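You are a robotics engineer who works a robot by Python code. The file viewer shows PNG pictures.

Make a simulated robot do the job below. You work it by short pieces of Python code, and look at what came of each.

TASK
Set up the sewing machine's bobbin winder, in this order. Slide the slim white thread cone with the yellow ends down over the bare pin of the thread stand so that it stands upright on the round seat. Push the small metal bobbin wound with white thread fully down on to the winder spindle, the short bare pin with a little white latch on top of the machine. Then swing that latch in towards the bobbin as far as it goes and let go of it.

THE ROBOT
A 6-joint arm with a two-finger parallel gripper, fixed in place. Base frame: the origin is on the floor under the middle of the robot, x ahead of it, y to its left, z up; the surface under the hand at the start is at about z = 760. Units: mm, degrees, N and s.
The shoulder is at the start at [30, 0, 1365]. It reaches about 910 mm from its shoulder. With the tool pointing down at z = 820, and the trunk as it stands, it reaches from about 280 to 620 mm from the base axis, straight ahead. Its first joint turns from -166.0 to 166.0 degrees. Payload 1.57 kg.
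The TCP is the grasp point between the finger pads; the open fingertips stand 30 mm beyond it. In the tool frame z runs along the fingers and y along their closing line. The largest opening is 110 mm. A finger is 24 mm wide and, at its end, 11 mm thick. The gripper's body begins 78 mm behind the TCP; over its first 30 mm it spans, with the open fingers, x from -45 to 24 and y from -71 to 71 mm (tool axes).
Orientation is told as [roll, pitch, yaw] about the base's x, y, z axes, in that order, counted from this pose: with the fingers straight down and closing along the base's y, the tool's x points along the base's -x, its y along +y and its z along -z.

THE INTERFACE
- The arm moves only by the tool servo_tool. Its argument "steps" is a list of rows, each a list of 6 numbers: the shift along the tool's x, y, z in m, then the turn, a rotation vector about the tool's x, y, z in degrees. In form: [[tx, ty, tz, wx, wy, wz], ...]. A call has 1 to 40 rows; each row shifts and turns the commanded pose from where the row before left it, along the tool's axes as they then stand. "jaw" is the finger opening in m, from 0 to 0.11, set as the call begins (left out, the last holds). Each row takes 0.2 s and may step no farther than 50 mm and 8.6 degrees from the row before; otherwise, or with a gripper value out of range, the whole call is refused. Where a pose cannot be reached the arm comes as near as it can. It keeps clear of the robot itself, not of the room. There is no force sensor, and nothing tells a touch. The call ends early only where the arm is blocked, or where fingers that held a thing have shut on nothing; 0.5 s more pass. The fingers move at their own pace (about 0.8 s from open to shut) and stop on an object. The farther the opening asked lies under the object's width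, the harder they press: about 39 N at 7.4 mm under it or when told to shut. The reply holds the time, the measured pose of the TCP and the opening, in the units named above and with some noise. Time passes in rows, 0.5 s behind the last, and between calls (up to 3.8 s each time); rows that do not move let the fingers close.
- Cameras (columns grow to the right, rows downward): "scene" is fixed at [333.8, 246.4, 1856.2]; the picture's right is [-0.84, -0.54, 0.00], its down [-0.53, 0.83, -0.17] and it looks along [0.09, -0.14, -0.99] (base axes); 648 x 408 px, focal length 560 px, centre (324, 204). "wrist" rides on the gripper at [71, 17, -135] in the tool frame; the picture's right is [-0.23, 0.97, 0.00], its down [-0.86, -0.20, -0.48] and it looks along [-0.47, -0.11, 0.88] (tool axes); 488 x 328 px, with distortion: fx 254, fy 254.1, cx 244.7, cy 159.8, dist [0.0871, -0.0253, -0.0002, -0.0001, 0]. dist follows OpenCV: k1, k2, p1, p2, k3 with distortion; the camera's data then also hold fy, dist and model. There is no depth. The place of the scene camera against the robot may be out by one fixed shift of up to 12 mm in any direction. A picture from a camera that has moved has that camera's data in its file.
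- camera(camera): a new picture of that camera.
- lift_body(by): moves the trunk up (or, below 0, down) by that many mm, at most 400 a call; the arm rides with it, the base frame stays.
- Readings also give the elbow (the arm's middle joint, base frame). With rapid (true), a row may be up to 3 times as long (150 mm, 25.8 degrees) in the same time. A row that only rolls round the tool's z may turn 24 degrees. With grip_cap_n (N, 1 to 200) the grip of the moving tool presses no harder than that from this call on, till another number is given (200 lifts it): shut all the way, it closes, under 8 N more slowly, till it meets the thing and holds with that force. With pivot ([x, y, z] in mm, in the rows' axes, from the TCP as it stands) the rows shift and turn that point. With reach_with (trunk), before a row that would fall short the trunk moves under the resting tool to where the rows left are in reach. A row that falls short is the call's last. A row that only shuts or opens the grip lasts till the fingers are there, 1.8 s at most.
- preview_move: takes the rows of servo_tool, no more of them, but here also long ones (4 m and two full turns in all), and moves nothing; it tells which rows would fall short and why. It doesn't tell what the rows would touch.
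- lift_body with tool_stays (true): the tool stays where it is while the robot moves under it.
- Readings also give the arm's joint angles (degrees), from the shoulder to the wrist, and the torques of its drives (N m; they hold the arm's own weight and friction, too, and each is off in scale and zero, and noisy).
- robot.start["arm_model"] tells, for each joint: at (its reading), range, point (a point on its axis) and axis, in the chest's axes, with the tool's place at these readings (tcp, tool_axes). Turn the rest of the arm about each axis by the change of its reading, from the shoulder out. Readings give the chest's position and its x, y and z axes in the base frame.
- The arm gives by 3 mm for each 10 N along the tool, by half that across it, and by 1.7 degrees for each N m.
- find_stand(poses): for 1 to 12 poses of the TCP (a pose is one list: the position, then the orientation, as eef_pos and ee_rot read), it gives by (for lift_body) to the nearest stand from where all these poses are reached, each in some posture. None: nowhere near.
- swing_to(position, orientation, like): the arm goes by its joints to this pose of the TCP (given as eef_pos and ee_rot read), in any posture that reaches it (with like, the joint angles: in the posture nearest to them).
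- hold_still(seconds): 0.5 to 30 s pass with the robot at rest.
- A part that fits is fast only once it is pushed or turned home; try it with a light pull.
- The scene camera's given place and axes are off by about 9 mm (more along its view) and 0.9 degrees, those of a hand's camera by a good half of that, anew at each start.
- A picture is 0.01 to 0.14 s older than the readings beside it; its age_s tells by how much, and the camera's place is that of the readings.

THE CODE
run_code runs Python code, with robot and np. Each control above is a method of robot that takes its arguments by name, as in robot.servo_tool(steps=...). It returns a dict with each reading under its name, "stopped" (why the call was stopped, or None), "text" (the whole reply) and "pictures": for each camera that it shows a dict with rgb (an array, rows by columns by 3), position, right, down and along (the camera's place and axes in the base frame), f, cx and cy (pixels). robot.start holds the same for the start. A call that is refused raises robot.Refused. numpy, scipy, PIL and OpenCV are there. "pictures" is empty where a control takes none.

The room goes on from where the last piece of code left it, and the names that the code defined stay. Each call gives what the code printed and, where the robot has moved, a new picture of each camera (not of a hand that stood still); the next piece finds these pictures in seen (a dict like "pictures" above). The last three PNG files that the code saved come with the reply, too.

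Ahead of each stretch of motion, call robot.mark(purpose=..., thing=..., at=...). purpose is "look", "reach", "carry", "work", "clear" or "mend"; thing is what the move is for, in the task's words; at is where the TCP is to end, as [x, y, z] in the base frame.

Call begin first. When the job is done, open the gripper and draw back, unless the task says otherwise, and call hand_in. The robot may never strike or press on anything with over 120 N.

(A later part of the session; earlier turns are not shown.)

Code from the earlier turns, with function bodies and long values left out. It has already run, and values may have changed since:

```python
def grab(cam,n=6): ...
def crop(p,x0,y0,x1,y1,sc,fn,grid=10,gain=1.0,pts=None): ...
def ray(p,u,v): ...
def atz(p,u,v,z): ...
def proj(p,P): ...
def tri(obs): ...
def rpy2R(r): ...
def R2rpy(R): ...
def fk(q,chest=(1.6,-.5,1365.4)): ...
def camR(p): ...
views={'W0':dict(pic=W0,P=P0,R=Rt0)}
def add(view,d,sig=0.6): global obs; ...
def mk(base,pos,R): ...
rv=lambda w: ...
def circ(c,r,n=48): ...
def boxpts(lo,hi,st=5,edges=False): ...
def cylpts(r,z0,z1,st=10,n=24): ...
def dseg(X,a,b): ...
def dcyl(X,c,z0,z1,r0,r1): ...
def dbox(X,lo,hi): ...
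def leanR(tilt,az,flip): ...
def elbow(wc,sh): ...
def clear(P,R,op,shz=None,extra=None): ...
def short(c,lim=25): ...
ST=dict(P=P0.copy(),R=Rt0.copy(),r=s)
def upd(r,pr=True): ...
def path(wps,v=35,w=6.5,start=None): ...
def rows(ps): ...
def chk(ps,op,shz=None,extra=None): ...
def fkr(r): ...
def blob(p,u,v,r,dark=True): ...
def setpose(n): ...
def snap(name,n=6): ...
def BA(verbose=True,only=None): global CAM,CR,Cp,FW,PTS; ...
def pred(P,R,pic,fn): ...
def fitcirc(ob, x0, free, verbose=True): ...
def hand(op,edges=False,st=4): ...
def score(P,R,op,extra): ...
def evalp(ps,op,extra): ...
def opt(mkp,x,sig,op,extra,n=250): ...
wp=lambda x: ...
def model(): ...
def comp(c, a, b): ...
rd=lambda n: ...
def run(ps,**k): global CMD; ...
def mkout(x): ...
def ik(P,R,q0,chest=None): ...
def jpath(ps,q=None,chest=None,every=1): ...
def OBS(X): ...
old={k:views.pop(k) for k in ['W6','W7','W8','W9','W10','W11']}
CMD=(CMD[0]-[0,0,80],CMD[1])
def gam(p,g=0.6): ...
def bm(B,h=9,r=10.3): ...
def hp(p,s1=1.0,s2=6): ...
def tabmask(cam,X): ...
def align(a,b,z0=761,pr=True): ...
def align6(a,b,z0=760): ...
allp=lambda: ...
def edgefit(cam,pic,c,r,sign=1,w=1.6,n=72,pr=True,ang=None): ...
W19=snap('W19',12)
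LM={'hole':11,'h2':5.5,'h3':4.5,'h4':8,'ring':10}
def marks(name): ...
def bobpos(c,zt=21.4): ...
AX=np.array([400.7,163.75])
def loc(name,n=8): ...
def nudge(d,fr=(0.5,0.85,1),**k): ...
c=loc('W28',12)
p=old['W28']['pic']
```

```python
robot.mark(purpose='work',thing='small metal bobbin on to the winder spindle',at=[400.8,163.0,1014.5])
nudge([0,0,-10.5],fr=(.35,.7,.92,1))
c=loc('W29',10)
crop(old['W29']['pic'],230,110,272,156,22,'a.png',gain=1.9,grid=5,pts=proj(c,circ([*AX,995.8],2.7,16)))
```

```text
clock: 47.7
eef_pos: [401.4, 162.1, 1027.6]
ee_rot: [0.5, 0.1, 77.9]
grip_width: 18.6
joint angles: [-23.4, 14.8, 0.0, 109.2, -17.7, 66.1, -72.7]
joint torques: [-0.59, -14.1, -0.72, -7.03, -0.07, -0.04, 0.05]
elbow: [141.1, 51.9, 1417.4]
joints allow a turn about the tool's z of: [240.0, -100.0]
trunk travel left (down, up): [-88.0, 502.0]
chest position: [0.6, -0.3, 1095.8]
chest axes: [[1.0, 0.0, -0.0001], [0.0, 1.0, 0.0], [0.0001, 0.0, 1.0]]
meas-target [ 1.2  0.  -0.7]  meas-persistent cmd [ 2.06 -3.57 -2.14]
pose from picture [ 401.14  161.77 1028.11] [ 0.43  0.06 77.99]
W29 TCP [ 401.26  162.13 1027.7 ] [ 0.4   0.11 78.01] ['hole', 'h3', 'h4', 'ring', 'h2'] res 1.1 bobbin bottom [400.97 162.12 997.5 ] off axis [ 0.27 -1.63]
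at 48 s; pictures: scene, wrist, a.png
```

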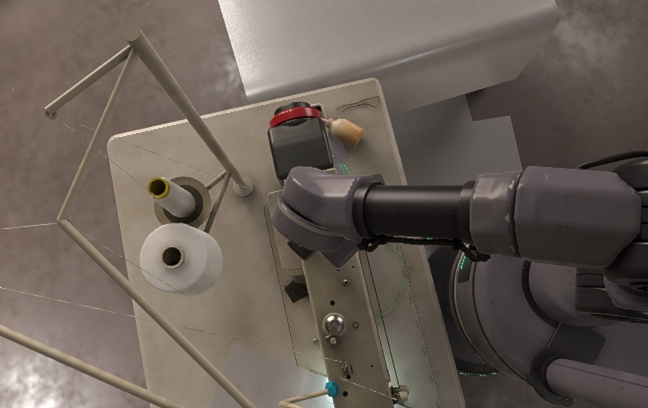

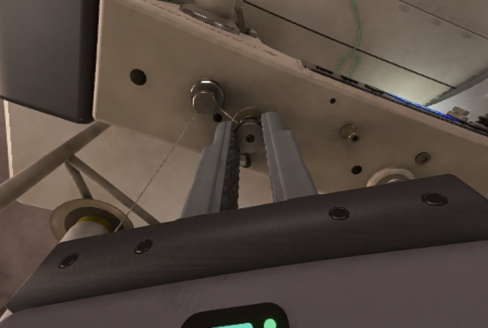

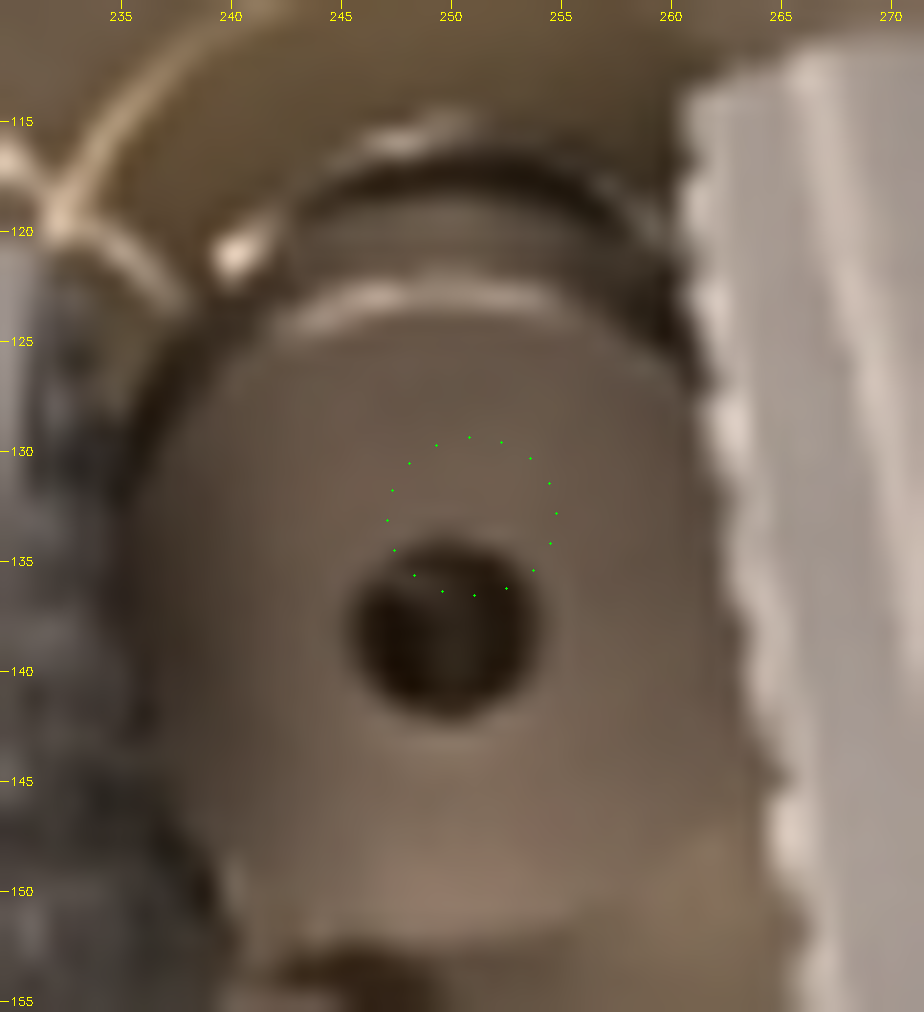

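```python
nudge([-0.35,0.6,0],fr=(1,))
c=loc('W30',8)
```

```text
clock: 48.3
eef_pos: [399.4, 163.3, 1026.3]
ee_rot: [0.4, 0.1, 77.9]
grip_width: 18.6
joint angles: [-23.7, 14.8, 0.0, 109.3, -17.7, 65.9, -72.4]
joint torques: [-0.77, -14.65, -0.81, -6.76, -0.06, -0.04, 0.01]
elbow: [141.1, 51.9, 1417.4]
joints allow a turn about the tool's z of: [240.0, -100.0]
trunk travel left (down, up): [-88.0, 502.0]
chest position: [0.5, -0.3, 1095.8]
chest axes: [[1.0, 0.0, 0.0], [0.0, 1.0, 0.0], [0.0, 0.0, 1.0]]
meas-target [-1.65  0.6  -1.3 ]  meas-persistent cmd [ 0.41 -2.97 -3.44]
pose from picture [ 398.96  162.44 1027.12] [ 0.46  0.12 77.98]
W30 TCP [ 400.43  163.39 1027.02] [ 0.38  0.12 78.02] ['hole', 'h3', 'h4', 'ring', 'h2'] res 0.9 bobbin bottom [400.15 163.37 996.82] off axis [-0.55 -0.38]
at 48 s; pictures: scene, wrist
```

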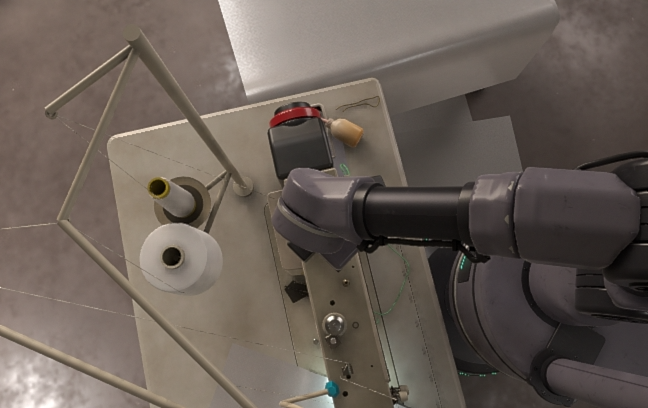

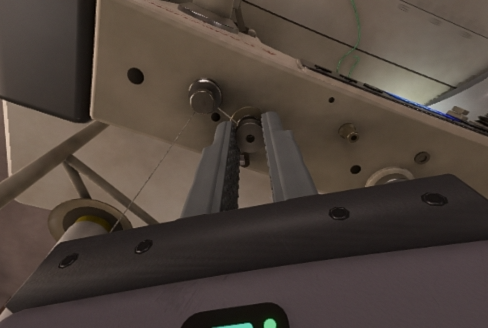

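```python
nudge([0.18,0.05,-5],fr=(np.array([1,1,.2]),np.array([1,1,.45]),np.array([1,1,.72]),1))
LM.pop('h2',None)
c=loc('W31',8);print('z offset to command',c['P'][2]-CMD[0][2])
crop(old['W31']['pic'],230,110,272,156,22,'a.png',gain=1.9,grid=5,pts=proj(c,circ([*AX,995.8],2.7,16)))
```

```text
clock: 49.3
eef_pos: [399.7, 163.7, 1022.2]
ee_rot: [0.5, 0.1, 77.9]
grip_width: 18.6
joint angles: [-23.7, 15.3, 0.0, 109.5, -17.4, 65.2, -72.1]
joint torques: [-0.55, -14.07, -0.8, -6.43, 0.04, -0.17, 0.03]
elbow: [147.8, 50.8, 1418.3]
joints allow a turn about the tool's z of: [240.0, -100.0]
trunk travel left (down, up): [-88.0, 502.0]
chest position: [0.5, -0.3, 1095.8]
chest axes: [[1.0, 0.0, 0.0], [0.0, 1.0, 0.0], [0.0, 0.0, 1.0]]
meas-target [0.12 0.35 0.9 ]  meas-persistent cmd [ 0.53 -2.63 -2.54]
pose from picture [ 400.24  162.96 1023.  ] [ 0.44  0.06 77.98]
W31 TCP [ 400.75  163.89 1023.19] [ 0.4   0.11 77.99] ['hole', 'h3', 'h4', 'ring'] res 1.4 bobbin bottom [400.45 163.87 992.99] off axis [-0.25  0.12]
z offset to command -1.5484945459380697
at 49 s; pictures: scene, wrist, a.png
```

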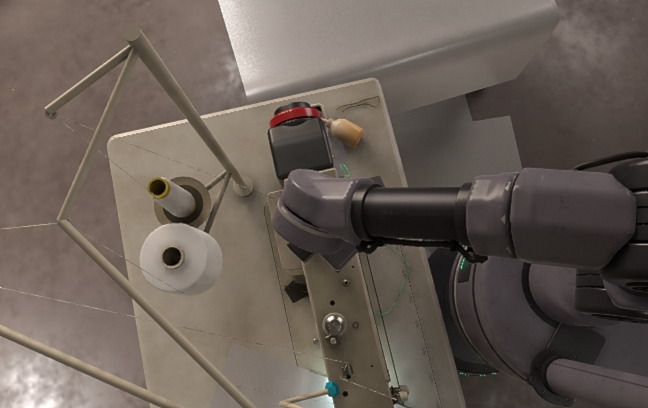

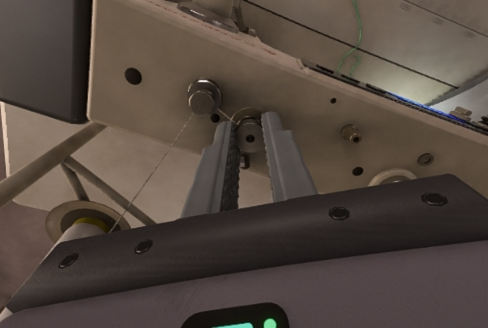

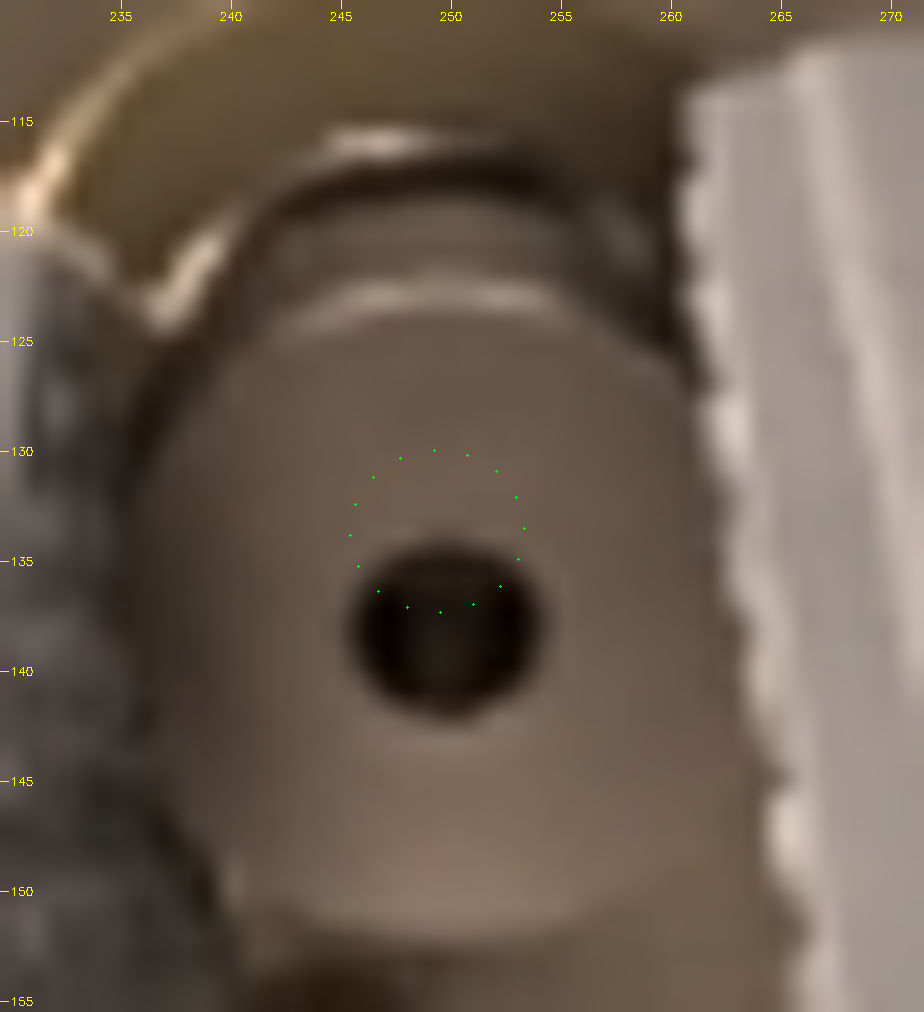

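```python
nudge([0.0,-0.3,-4],fr=(np.array([1,1,.05]),np.array([1,1,.35]),np.array([1,1,.68]),1))
c=loc('W32',8);print('z offset to command',c['P'][2]-CMD[0][2])
crop(old['W32']['pic'],230,110,272,156,22,'a.png',gain=1.9,grid=5,pts=proj(c,circ([*AX,995.8],2.7,16)))
```

```text
clock: 50.3
eef_pos: [398.5, 163.5, 1018.5]
ee_rot: [0.4, 0.1, 77.9]
grip_width: 18.6
joint angles: [-23.7, 15.4, 0.0, 110.1, -17.1, 64.2, -71.8]
joint torques: [-0.53, -14.62, -0.81, -6.37, 0.02, 0.05, 0.0]
elbow: [146.3, 48.5, 1419.6]
joints allow a turn about the tool's z of: [240.0, -100.0]
trunk travel left (down, up): [-88.0, 502.0]
chest position: [0.5, -0.3, 1095.8]
chest axes: [[1.0, 0.0, 0.0], [0.0, 1.0, 0.0], [0.0, 0.0, 1.0]]
meas-target [-1.2  0.1  0.3]  meas-persistent cmd [-0.68 -2.54 -2.24]
pose from picture [ 400.07  162.78 1018.18] [ 0.29  0.03 78.  ]
W32 TCP [ 400.17  163.4  1019.03] [ 0.29  0.09 78.01] ['hole', 'h3', 'h4', 'ring'] res 1.1 bobbin bottom [399.94 163.39 988.83] off axis [-0.76 -0.36]
z offset to command -1.7086366476871717
at 50 s; pictures: scene, wrist, a.png
```

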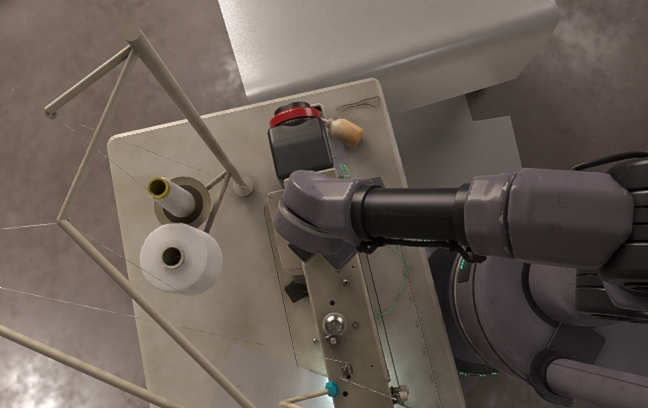

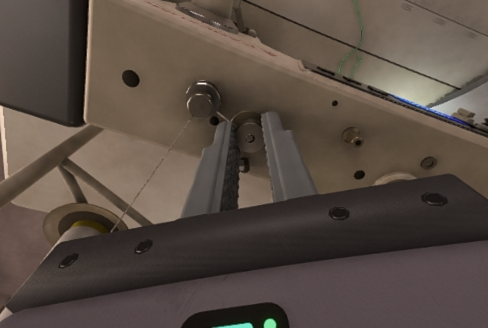

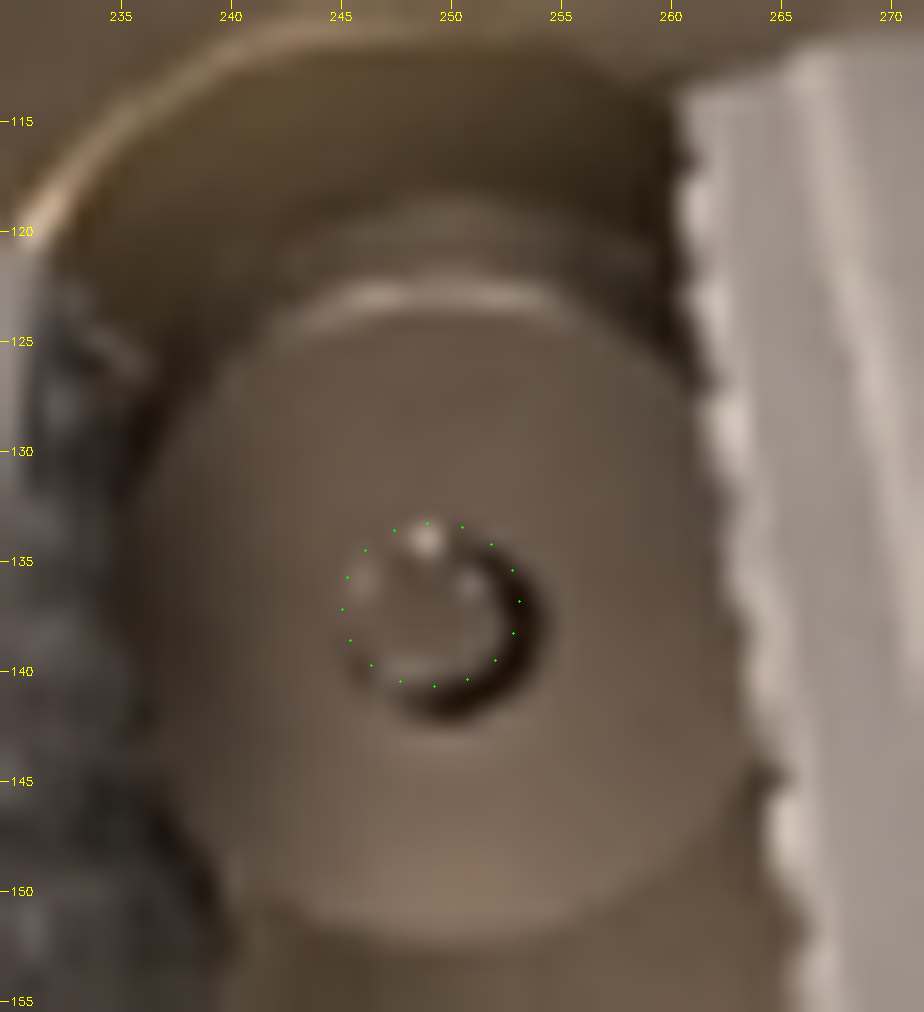

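```python
nudge([0.4,-0.15,-9],fr=(np.array([1,1,.15]),np.array([1,1,.35]),np.array([1,1,.55]),np.array([1,1,.78]),1))
c=loc('W33',8);print('z offset to command',c['P'][2]-CMD[0][2])
crop(old['W33']['pic'],230,110,272,156,22,'a.png',gain=1.9,grid=5,pts=proj(c,circ([*AX,995.8],2.7,16)))
```

```text
clock: 51.5
eef_pos: [400.5, 164.8, 1013.9]
ee_rot: [0.1, -0.1, 77.9]
grip_width: 18.6
joint angles: [-23.6, 16.0, 0.0, 110.3, -16.8, 63.1, -71.5]
joint torques: [0.65, -8.24, -0.74, -2.37, -0.65, -0.5, 0.02]
elbow: [150.9, 54.2, 1415.4]
joints allow a turn about the tool's z of: [240.0, -100.0]
trunk travel left (down, up): [-88.0, 502.0]
chest position: [-0.5, 0.2, 1094.7]
chest axes: [[1.0, 0.0, 0.001], [0.0, 1.0, 0.0], [-0.001, 0.0, 1.0]]
meas-target [1.6  1.45 4.4 ]  meas-persistent cmd [ 0.92 -1.1   2.16]
pose from picture [ 400.39  163.6  1014.07] [ 0.2  -0.02 77.93]
W33 TCP [ 401.    163.82 1014.69] [ 0.05  0.01 77.99] ['hole', 'h3', 'h4', 'ring'] res 1.3 bobbin bottom [400.91 163.82 984.49] off axis [0.21 0.07]
z offset to command 2.954544448658339
at 52 s; pictures: scene, wrist, a.png
```

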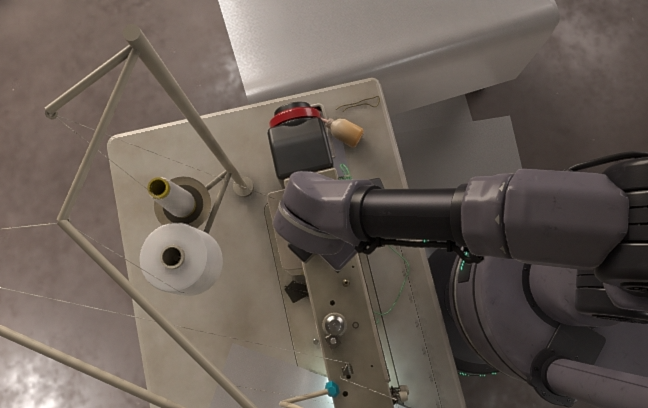

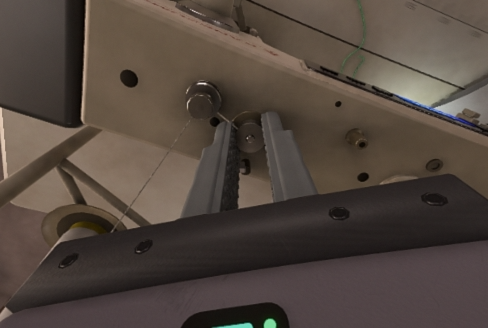

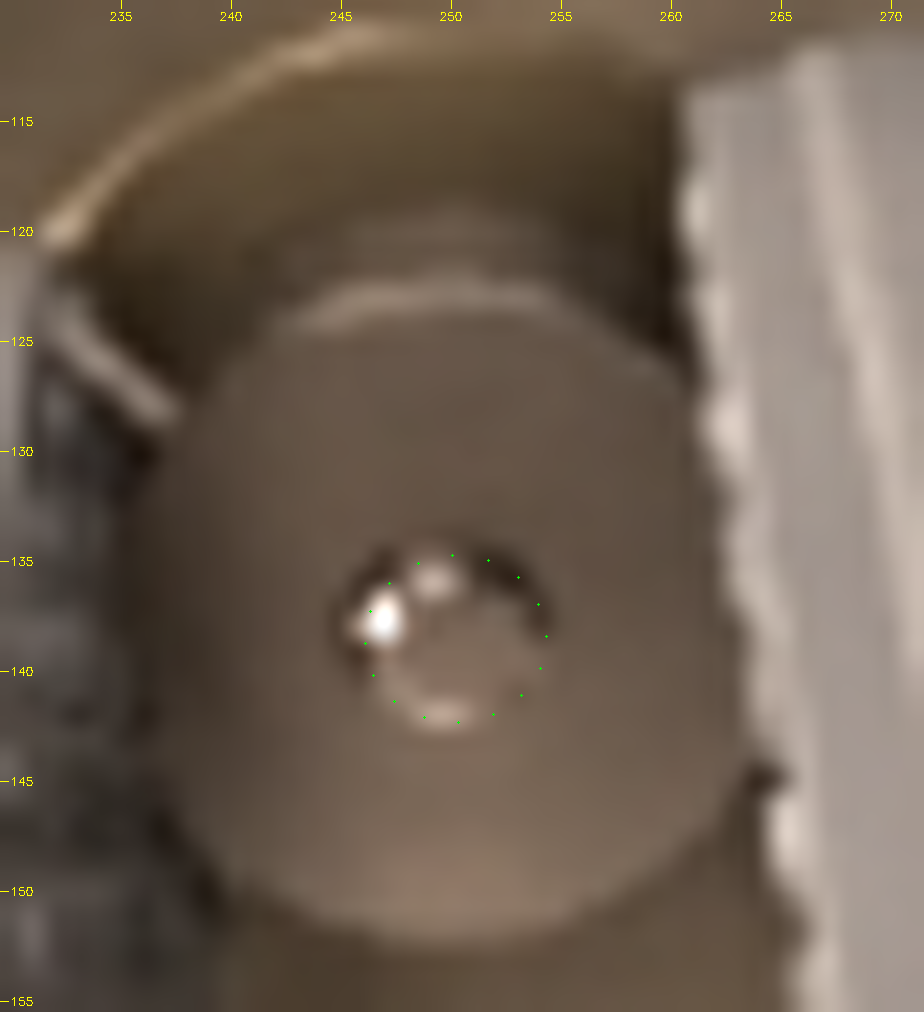

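```python
nudge([0,0,4],fr=(.6,1))
nudge([0,0,3.8],fr=(0,0,0,.6,1),jaw=0.025)
c=loc('W34',10);print('z offset to command',c['P'][2]-CMD[0][2])
crop(old['W34']['pic'],230,110,272,156,22,'a.png',gain=1.9,grid=5,pts=proj(c,np.vstack([circ([*AX,995.8],2.7,16),circ([*AX,994],10.3,24)])))
```

```text
clock: 52.1
eef_pos: [400.6, 164.8, 1013.9]
ee_rot: [0.4, 0.0, 77.9]
grip_width: 18.6
joint angles: [-23.7, 16.0, 0.0, 110.2, -16.9, 63.4, -71.6]
joint torques: [-0.72, -14.04, -0.62, -6.09, 0.01, -0.02, -0.03]
elbow: [150.9, 54.2, 1415.4]
joints allow a turn about the tool's z of: [240.0, -100.0]
trunk travel left (down, up): [-88.0, 502.0]
chest position: [-0.3, -0.4, 1095.3]
chest axes: [[1.0, 0.0, 0.0001], [0.0, 1.0, 0.0], [-0.0001, 0.0, 1.0]]
meas-target [ 0.1  0.  -4. ]  meas-persistent cmd [ 1.   -1.1  -1.84]
clock: 53.8
eef_pos: [400.0, 163.6, 1018.0]
ee_rot: [0.2, 0.0, 77.9]
grip_width: 24.3
joint angles: [-23.7, 15.7, 0.0, 110.1, -17.1, 63.8, -71.6]
joint torques: [-0.34, -14.43, -0.79, -6.79, -0.05, -0.05, -0.06]
elbow: [145.4, 49.2, 1415.0]
joints allow a turn about the tool's z of: [240.0, -100.0]
trunk travel left (down, up): [-88.0, 502.0]
chest position: [-0.2, -0.4, 1095.4]
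chest axes: [[1.0, 0.0, 0.0], [0.0, 1.0, 0.0], [0.0, 0.0, 1.0]]
meas-target [-0.6 -1.2  0.3]  meas-persistent cmd [ 0.4  -2.3  -1.54]
pose from picture [ 400.44  163.7  1016.99] [ 0.31  0.02 77.99]
W34 TCP [ 400.86  163.74 1017.37] [ 0.19  0.05 78.  ] ['hole', 'h3', 'h4', 'ring'] res 0.8 bobbin bottom [400.68 163.73 987.17] off axis [-0.02 -0.02]
z offset to command -2.1649165826115677
at 54 s; pictures: scene, wrist, a.png
```

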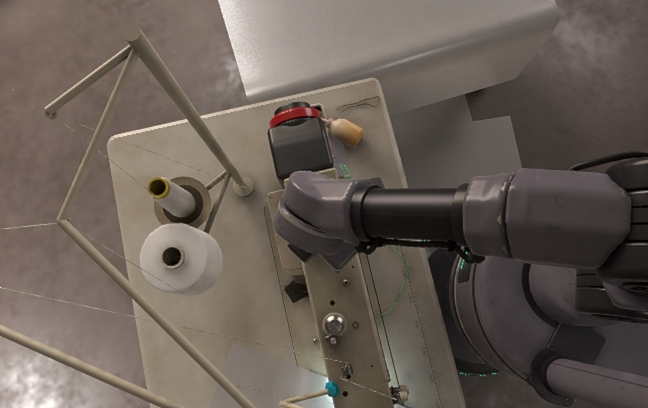

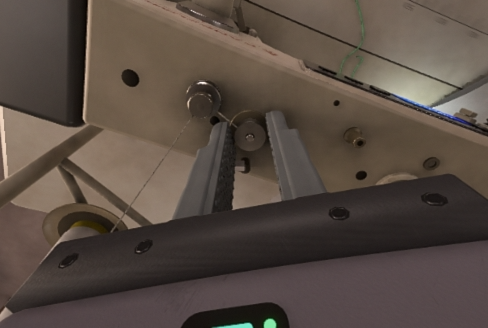

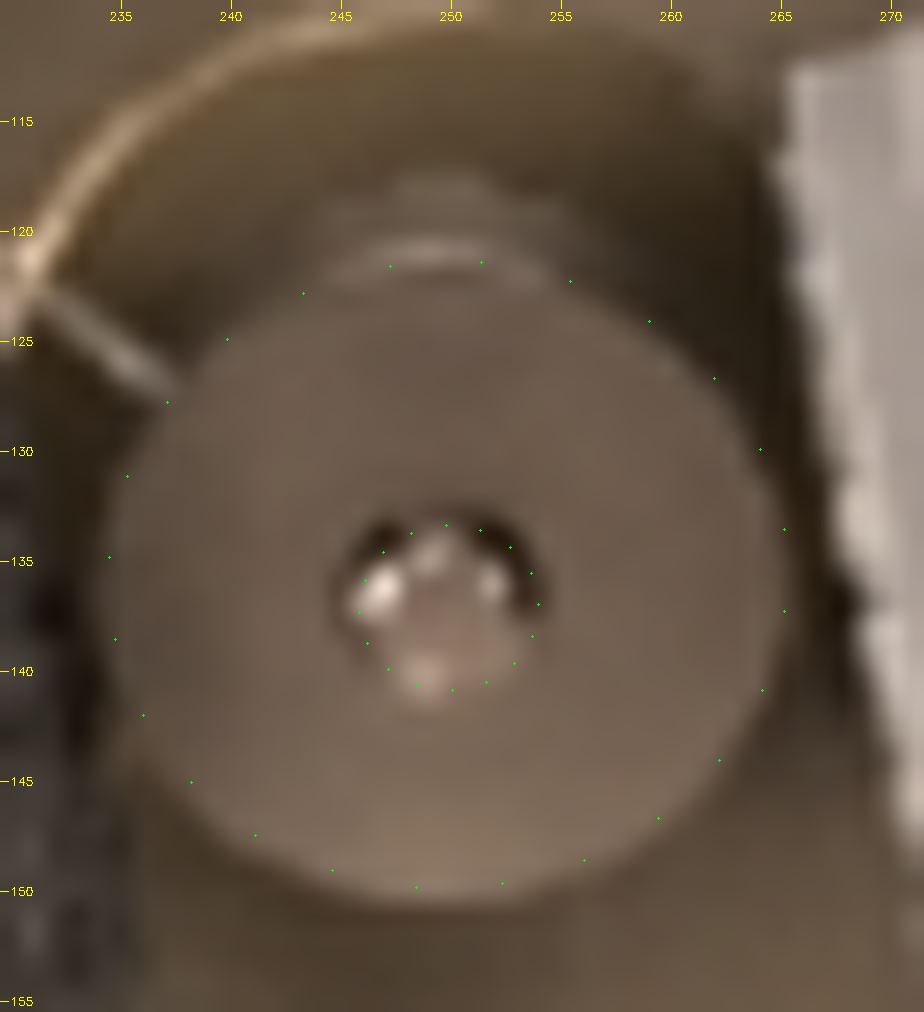

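```python
upd(robot.servo_tool(steps=[[0]*6],jaw=0.0,grip_cap_n=30),pr=False);print(ST['r']['grip_width'],ST['r']['joint torques'])
c=loc('W35',8);print('z offset to command',c['P'][2]-CMD[0][2])
nudge([0,0,-5],fr=(.35,.7,1))
c=loc('W36',8);print('z offset to command',c['P'][2]-CMD[0][2])
for n,f in (('W35','a.png'),('W36','b.png')): crop(old[n]['pic'],230,110,272,156,22,f,gain=1.9,grid=5,pts=proj(CAM[n],np.vstack([circ([*AX,995.8],2.7,16),circ([*AX,994],10.3,24)])))
```

```text
18.7 [-0.52, -14.53, -0.75, -6.72, -0.04, -0.09, 0.0]
pose from picture [ 400.55  163.7  1017.09] [ 0.31  0.02 77.98]
W35 TCP [ 400.94  163.75 1017.49] [ 0.19  0.05 77.99] ['hole', 'h3', 'h4', 'ring'] res 0.8 bobbin bottom [400.76 163.74 987.29] off axis [ 0.06 -0.01]
z offset to command -2.0460509136952396
clock: 55.3
eef_pos: [400.0, 163.7, 1017.7]
ee_rot: [0.1, -0.1, 77.9]
grip_width: 18.7
joint angles: [-23.7, 15.7, 0.0, 110.3, -17.0, 63.4, -71.4]
joint torques: [-0.52, -9.82, -0.9, -3.12, 0.1, -0.15, 0.04]
elbow: [145.4, 49.2, 1415.0]
joints allow a turn about the tool's z of: [240.0, -100.0]
trunk travel left (down, up): [-88.0, 502.0]
chest position: [-0.8, -0.6, 1095.5]
chest axes: [[1.0, 0.0, 0.0007], [0.0, 1.0, 0.0002], [-0.0007, -0.0002, 1.0]]
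meas-target [-0.1  0.   4.6]  meas-persistent cmd [ 0.41 -2.21  3.16]
pose from picture [ 400.08  162.62 1015.84] [ 0.06 -0.05 77.96]
W36 TCP [ 400.9   163.71 1017.19] [ 0.02 -0.05 78.01] ['hole', 'h3', 'h4', 'ring'] res 1.1 bobbin bottom [400.82 163.74 986.99] off axis [ 0.12 -0.01]
z offset to command 2.6559156870619063
at 55 s; pictures: scene, wrist, a.png, b.png
```

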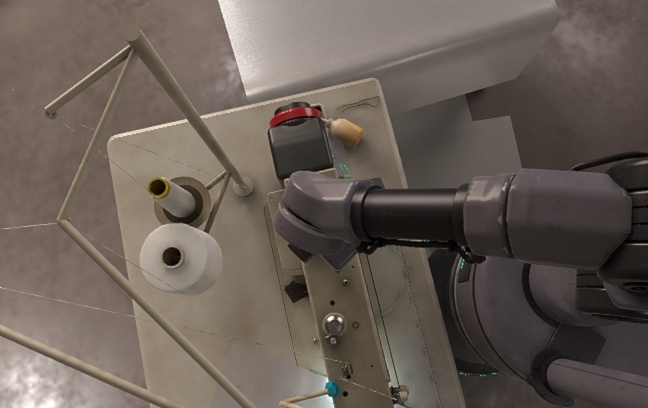

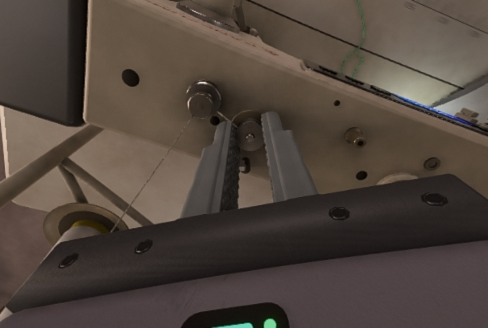

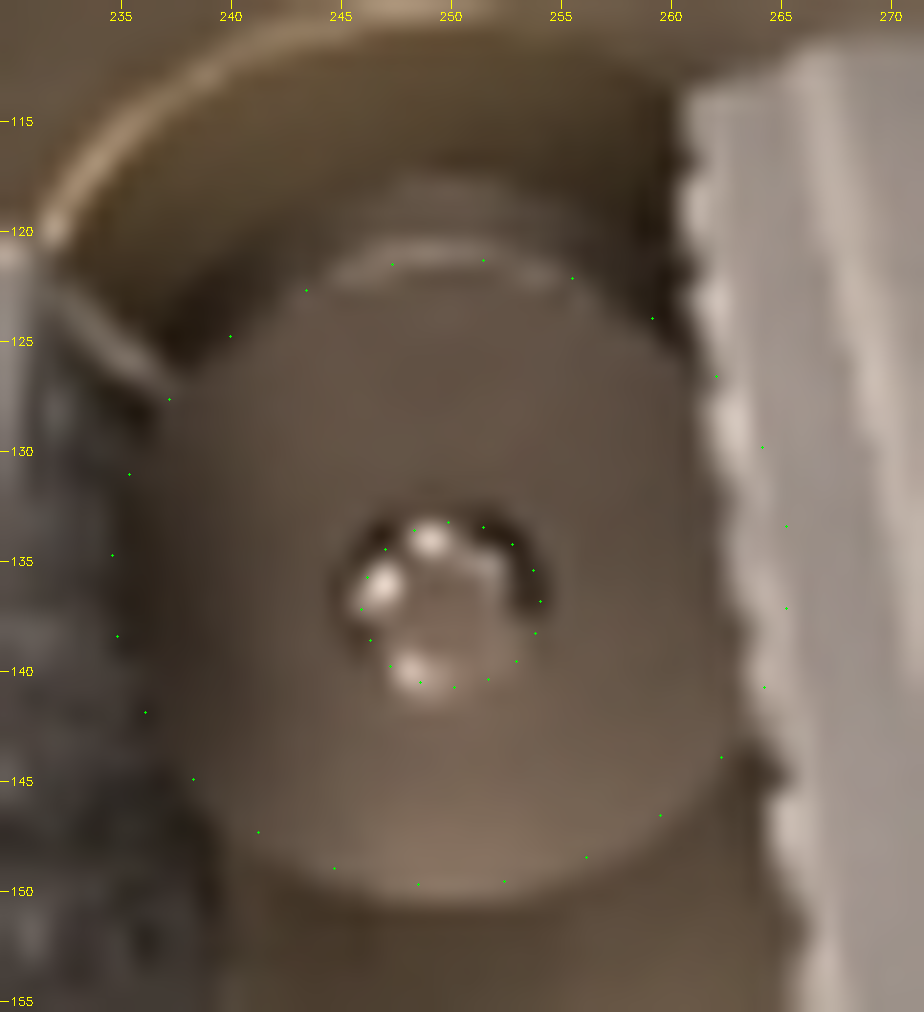

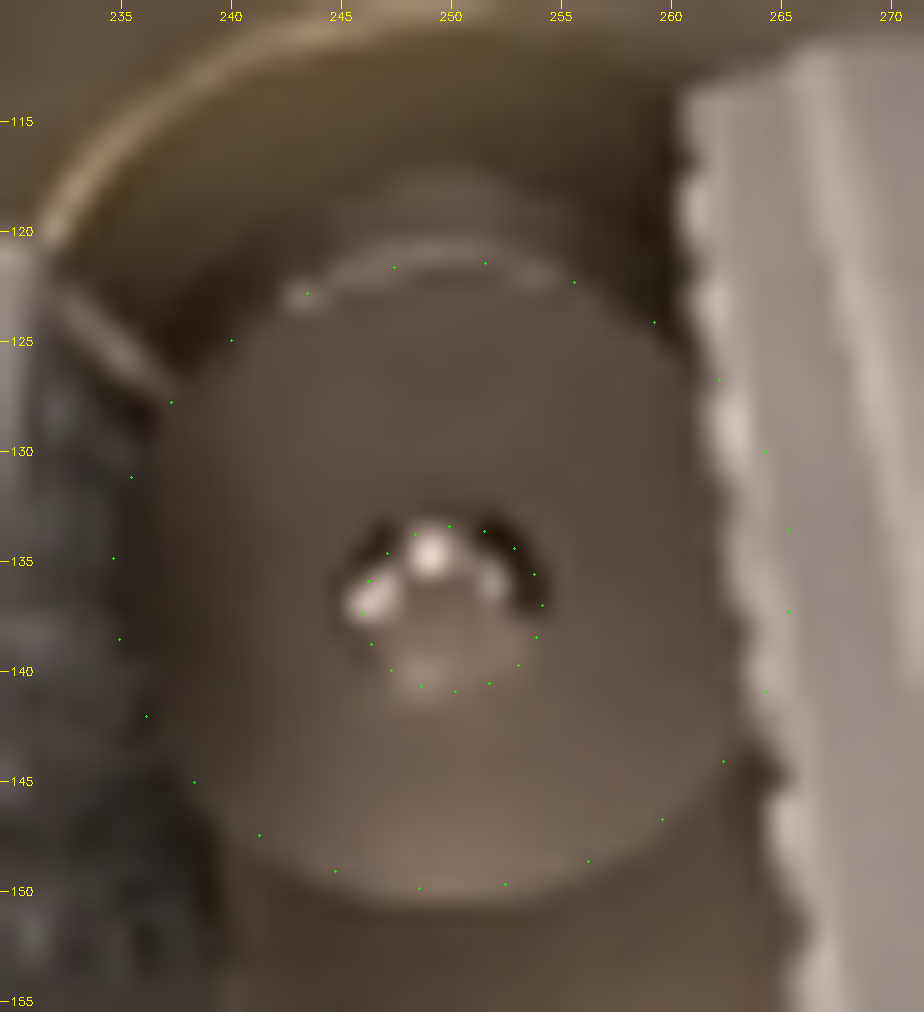

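```python
nudge([0,0,6.2],fr=(.45,.8,1))
c=loc('W37',8);print('z offset to command',c['P'][2]-CMD[0][2])
crop(old['W37']['pic'],230,110,272,156,22,'a.png',gain=1.9,grid=5,pts=proj(c,np.vstack([circ([*AX,995.8],2.7,16),circ([*AX,994],10.3,24)])))
```

```text
clock: 56.2
eef_pos: [400.1, 162.5, 1019.9]
ee_rot: [0.4, -0.1, 77.9]
grip_width: 18.6
joint angles: [-23.7, 15.5, 0.0, 109.9, -17.2, 64.3, -71.8]
joint torques: [-0.43, -13.93, -0.75, -6.92, -0.05, -0.01, -0.03]
elbow: [148.8, 49.8, 1418.4]
joints allow a turn about the tool's z of: [240.0, -100.0]
trunk travel left (down, up): [-88.0, 502.0]
chest position: [-0.2, -0.4, 1095.4]
chest axes: [[1.0, 0.0, 0.0], [0.0, 1.0, 0.0], [0.0, 0.0, 1.0]]
meas-target [ 0.1 -1.2 -4. ]  meas-persistent cmd [ 0.48 -3.41 -0.84]
pose from picture [ 399.84  162.27 1019.82] [ 0.33 -0.01 77.98]
W37 TCP [ 401.14  163.75 1019.68] [ 0.27 -0.   78.03] ['hole', 'h3', 'h4', 'ring'] res 1.2 bobbin bottom [400.93 163.78 989.48] off axis [0.23 0.03]
z offset to command -1.0573149963692003
at 56 s; pictures: scene, wrist, a.png
```

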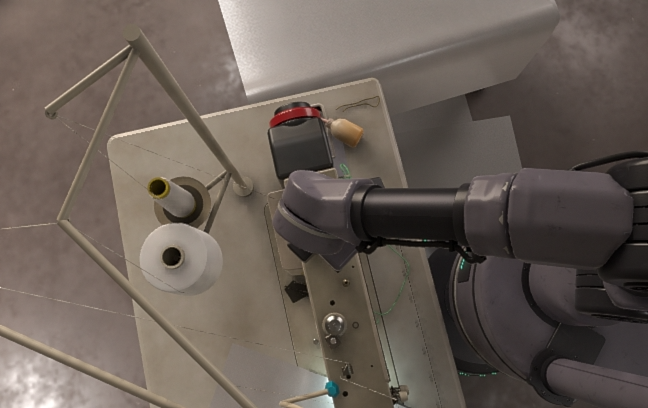

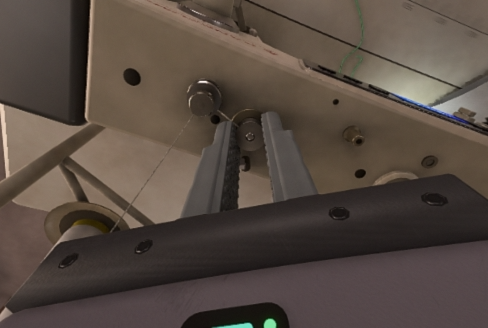

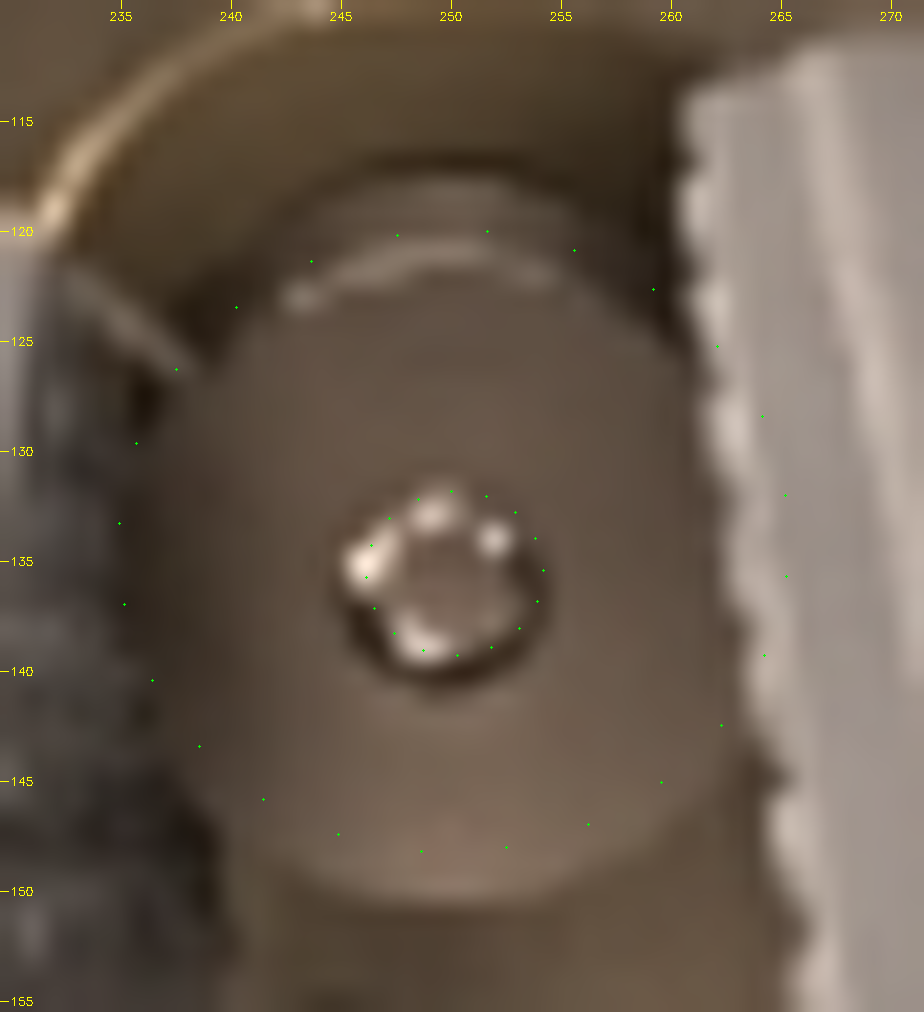

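```python
nudge([0,0,-8],fr=(.3,.55,.8,1))
c=loc('W38',8);print('z offset to command',c['P'][2]-CMD[0][2])
nudge([0,0,4.8],fr=(.6,1))
c=loc('W39',8);print('z offset to command',c['P'][2]-CMD[0][2])
crop(old['W39']['pic'],200,100,290,190,12,'a.png',gain=1.9,grid=5)
crop(old['W34']['pic'],200,100,290,190,12,'b.png',gain=1.9,grid=5)
```

```text
clock: 57.2
eef_pos: [400.3, 163.3, 1018.2]
ee_rot: [0.1, -0.2, 77.8]
grip_width: 18.6
joint angles: [-23.7, 15.7, 0.0, 110.3, -16.9, 63.3, -71.4]
joint torques: [-0.37, -7.53, -0.71, -2.26, 0.08, -0.1, 0.01]
elbow: [146.2, 52.2, 1416.0]
joints allow a turn about the tool's z of: [240.0, -100.0]
trunk travel left (down, up): [-88.0, 502.0]
chest position: [-0.3, -0.4, 1096.7]
chest axes: [[1.0, 0.0, 0.0008], [0.0, 1.0, 0.0003], [-0.0008, -0.0003, 1.0]]
meas-target [0.2 0.8 6.3]  meas-persistent cmd [ 0.68 -2.6   5.46]
pose from picture [ 400.45  163.58 1016.18] [ 0.05 -0.08 77.95]
W38 TCP [ 400.88  163.77 1017.11] [-0.01 -0.1  78.  ] ['hole', 'h3', 'h4', 'ring'] res 0.9 bobbin bottom [400.82 163.81 986.91] off axis [0.12 0.06]
z offset to command 4.374616053007571
clock: 57.8
eef_pos: [400.4, 163.4, 1018.2]
ee_rot: [0.3, 0.0, 78.0]
grip_width: 18.6
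joint angles: [-23.7, 15.7, 0.0, 110.2, -17.0, 63.7, -71.6]
joint torques: [-0.53, -13.04, -0.85, -6.27, -0.07, -0.04, -0.05]
elbow: [146.2, 52.2, 1416.0]
joints allow a turn about the tool's z of: [240.0, -100.0]
trunk travel left (down, up): [-88.0, 502.0]
chest position: [0.2, -0.1, 1096.0]
chest axes: [[1.0, 0.0, 0.0001], [0.0, 1.0, 0.0001], [-0.0001, -0.0001, 1.0]]
meas-target [ 0.1  0.1 -4.8]  meas-persistent cmd [ 0.75 -2.51  0.66]
pose from picture [ 399.9   164.11 1016.73] [ 0.26  0.   77.96]
W39 TCP [ 401.01  163.85 1017.11] [ 0.2   0.05 77.99] ['hole', 'h3', 'h4', 'ring'] res 1.0 bobbin bottom [400.83 163.84 986.91] off axis [0.13 0.09]
z offset to command -0.42691894277868414
at 58 s; pictures: scene, wrist, a.png, b.png
```

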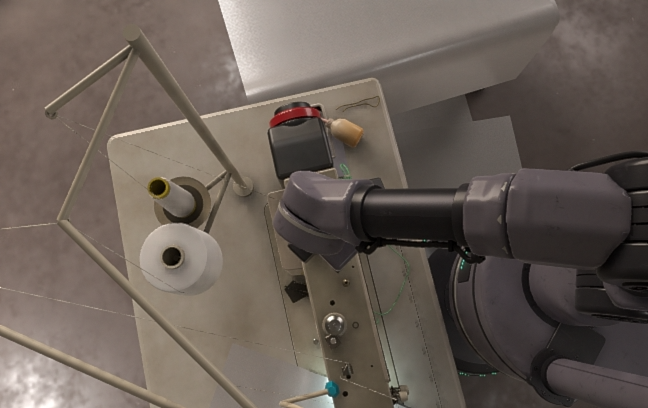

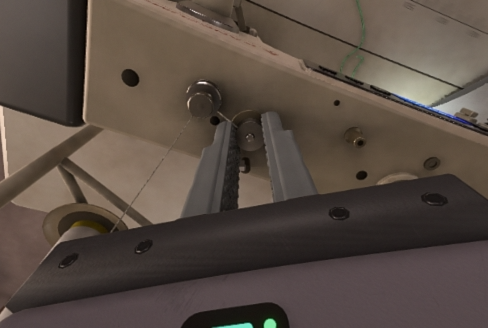

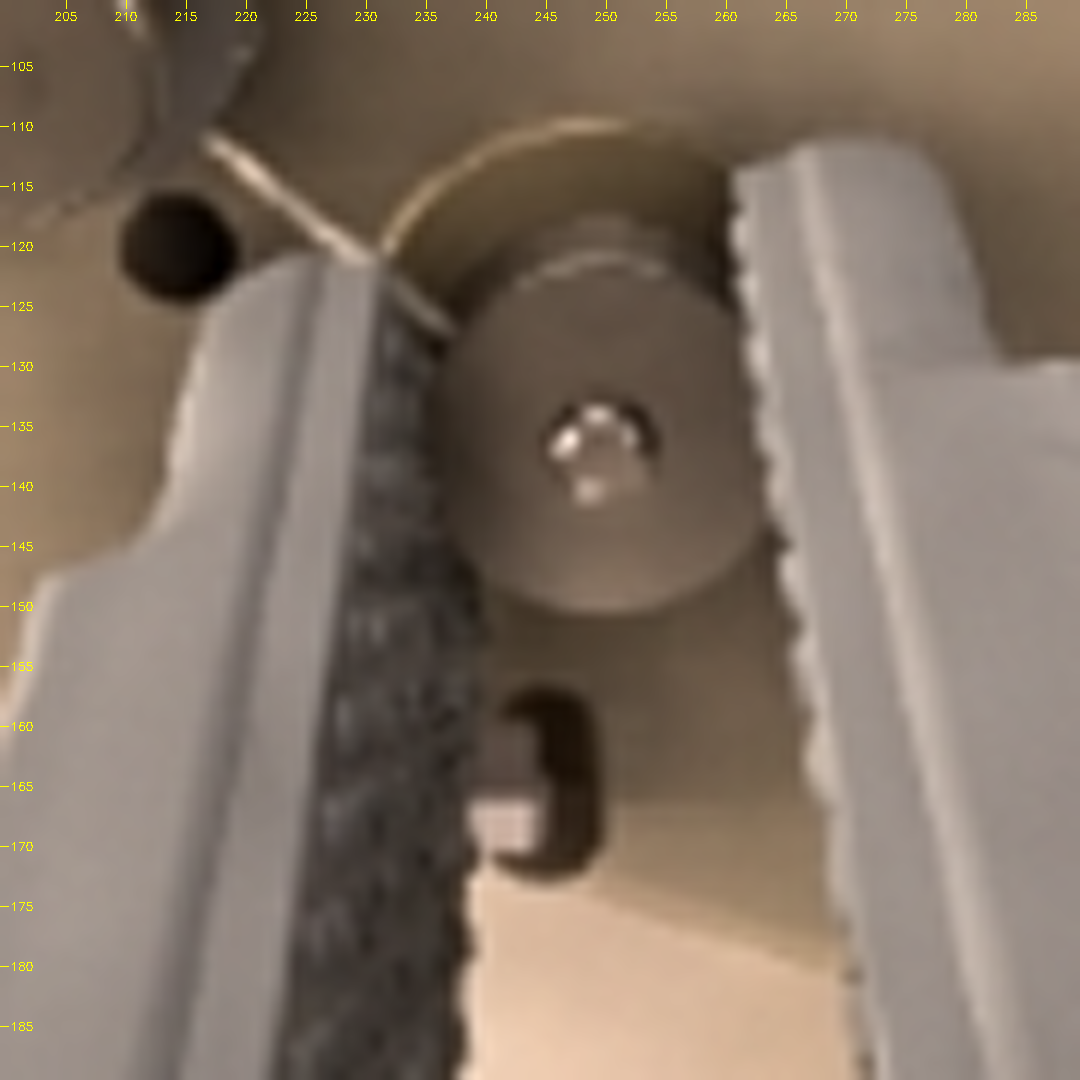

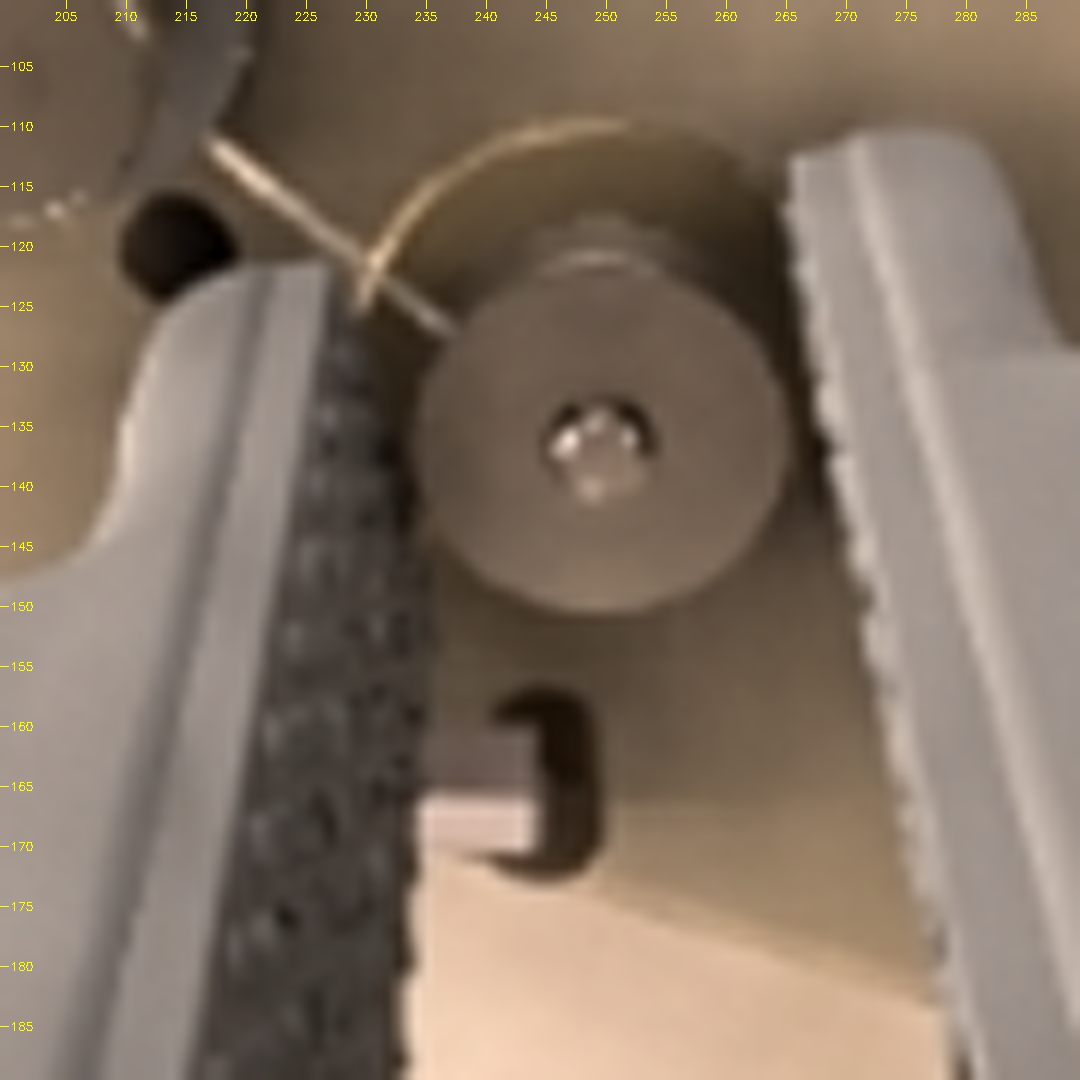

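```python
PV=np.array([414.9,185.5,0])
uv_=lambda a:np.array([np.cos(np.radians(a)),np.sin(np.radians(a)),0])
def pushpose(phi,gap=0,rad=19,z=1017.0):
    yaw=np.interp(phi,[-95,-27],[58,78]);R=leanR(0,180+yaw,0)
    corner=PV+rad*uv_(phi)+(2+gap)*uv_(phi+90);P=corner-R@np.array([12,11,0.]);P[2]=z;return P,R
robot.mark(purpose='clear',thing='small metal bobbin wound with white thread',at=[401,163.8,1037])
nudge([0,0,21.5],fr=(0.04,0.04,0.04,.2,.55,.88,1),jaw=0.025)
c=loc('W40',6)
crop(old['W40']['pic'],200,80,290,170,12,'b.png',gain=1.9,grid=5)
Ps,Rs=pushpose(-27,5.5);print(Ps)
robot.mark(purpose='reach',thing='little white latch',at=[float(x) for x in Ps])
ps=path([(Ps+[-14,-8,21],Rs),(Ps+[0,0,13],Rs),(Ps,Rs)],v=13,start=(c['P'],c['R']));print([p[0].round() for p in ps],chk(ps,4))
r=run(ps,jaw=0.0,grip_cap_n=20)
LM['h2']=5.5
snap('W41',8);old['W41']=views.pop('W41')
def latchm(phi): 
    return np.vstack([np.linspace(PV+s*uv_(phi+90),PV+26*uv_(phi)+s*uv_(phi+90),10)+[0,0,z] for s,z in ((2,995.5),(-2,995.5),(-2,986.5))])
crop(old['W41']['pic'],180,20,380,170,7,'a.png',gain=1.6,pts=proj(CAM['W41'],np.vstack([latchm(-27),allp()])))
```

```text
clock: 60.3
eef_pos: [401.6, 163.8, 1038.3]
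ee_rot: [0.3, -0.1, 78.0]
grip_width: 24.5
joint angles: [-23.6, 14.0, 0.0, 108.3, -18.4, 67.9, -73.0]
joint torques: [-0.82, -13.61, -0.78, -7.06, -0.05, -0.01, 0.02]
elbow: [140.8, 49.0, 1419.7]
joints allow a turn about the tool's z of: [240.0, -100.0]
trunk travel left (down, up): [-88.0, 502.0]
chest position: [0.3, -0.1, 1096.1]
chest axes: [[1.0, 0.0, 0.0], [0.0, 1.0, 0.0001], [0.0, -0.0001, 1.0]]
meas-target [ 1.2  0.4 -1.4]  meas-persistent cmd [ 1.92 -2.1  -0.74]
pose from picture [ 400.42  162.36 1038.18] [ 0.22  0.04 77.91]
W40 TCP [ 401.5   162.86 1037.83] [ 0.21 -0.   77.99] ['hole', 'h3', 'h4', 'ring'] res 0.9 bobbin bottom [ 401.32  162.88 1007.63] off axis [ 0.62 -0.87]
[ 448.49  193.01 1017.  ]
[array([ 402.,  163., 1038.]), array([ 407.,  167., 1038.]), array([ 417.,  174., 1038.]), array([ 427.,  180., 1038.]), array([ 436.,  186., 1038.]), array([ 447.,  192., 1033.]), array([ 448.,  193., 1023.]), array([ 448.,  193., 1017.])] {'big': (89, 'body', 7), 'pole': (105, 'body', 6), 'mach': (7, 'fing', 7), 'lamp': (193, 'body', 7), 'over': (112, 'fore', 5), 'thread': (96, 'body', 7), 'thread2': (115, 'fore', 6), 'pin': (141, 'fing', 7), 'slim': (122, 'body', 7)}
clock: 62.2
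eef_pos: [448.0, 194.4, 1017.3]
ee_rot: [0.3, 0.0, 77.8]
grip_width: 0.0
joint angles: [-24.8, 23.9, 0.0, 97.6, -18.8, 69.1, -72.2]
joint torques: [-0.77, -17.11, -0.86, -6.62, 0.07, -0.17, 0.03]
elbow: [186.7, 72.2, 1395.6]
joints allow a turn about the tool's z of: [240.0, -100.0]
trunk travel left (down, up): [-88.0, 502.0]
chest position: [0.3, -0.1, 1096.1]
chest axes: [[1.0, 0.0, 0.0001], [0.0, 1.0, 0.0001], [-0.0001, -0.0001, 1.0]]
meas-target [-0.49  1.39  0.3 ]  meas-persistent cmd [ 1.23 -1.4  -0.77]
pose from picture [ 448.11  192.92 1017.52] [ 0.27  0.09 77.98]
at 62 s; pictures: scene, wrist, b.png, a.png
```

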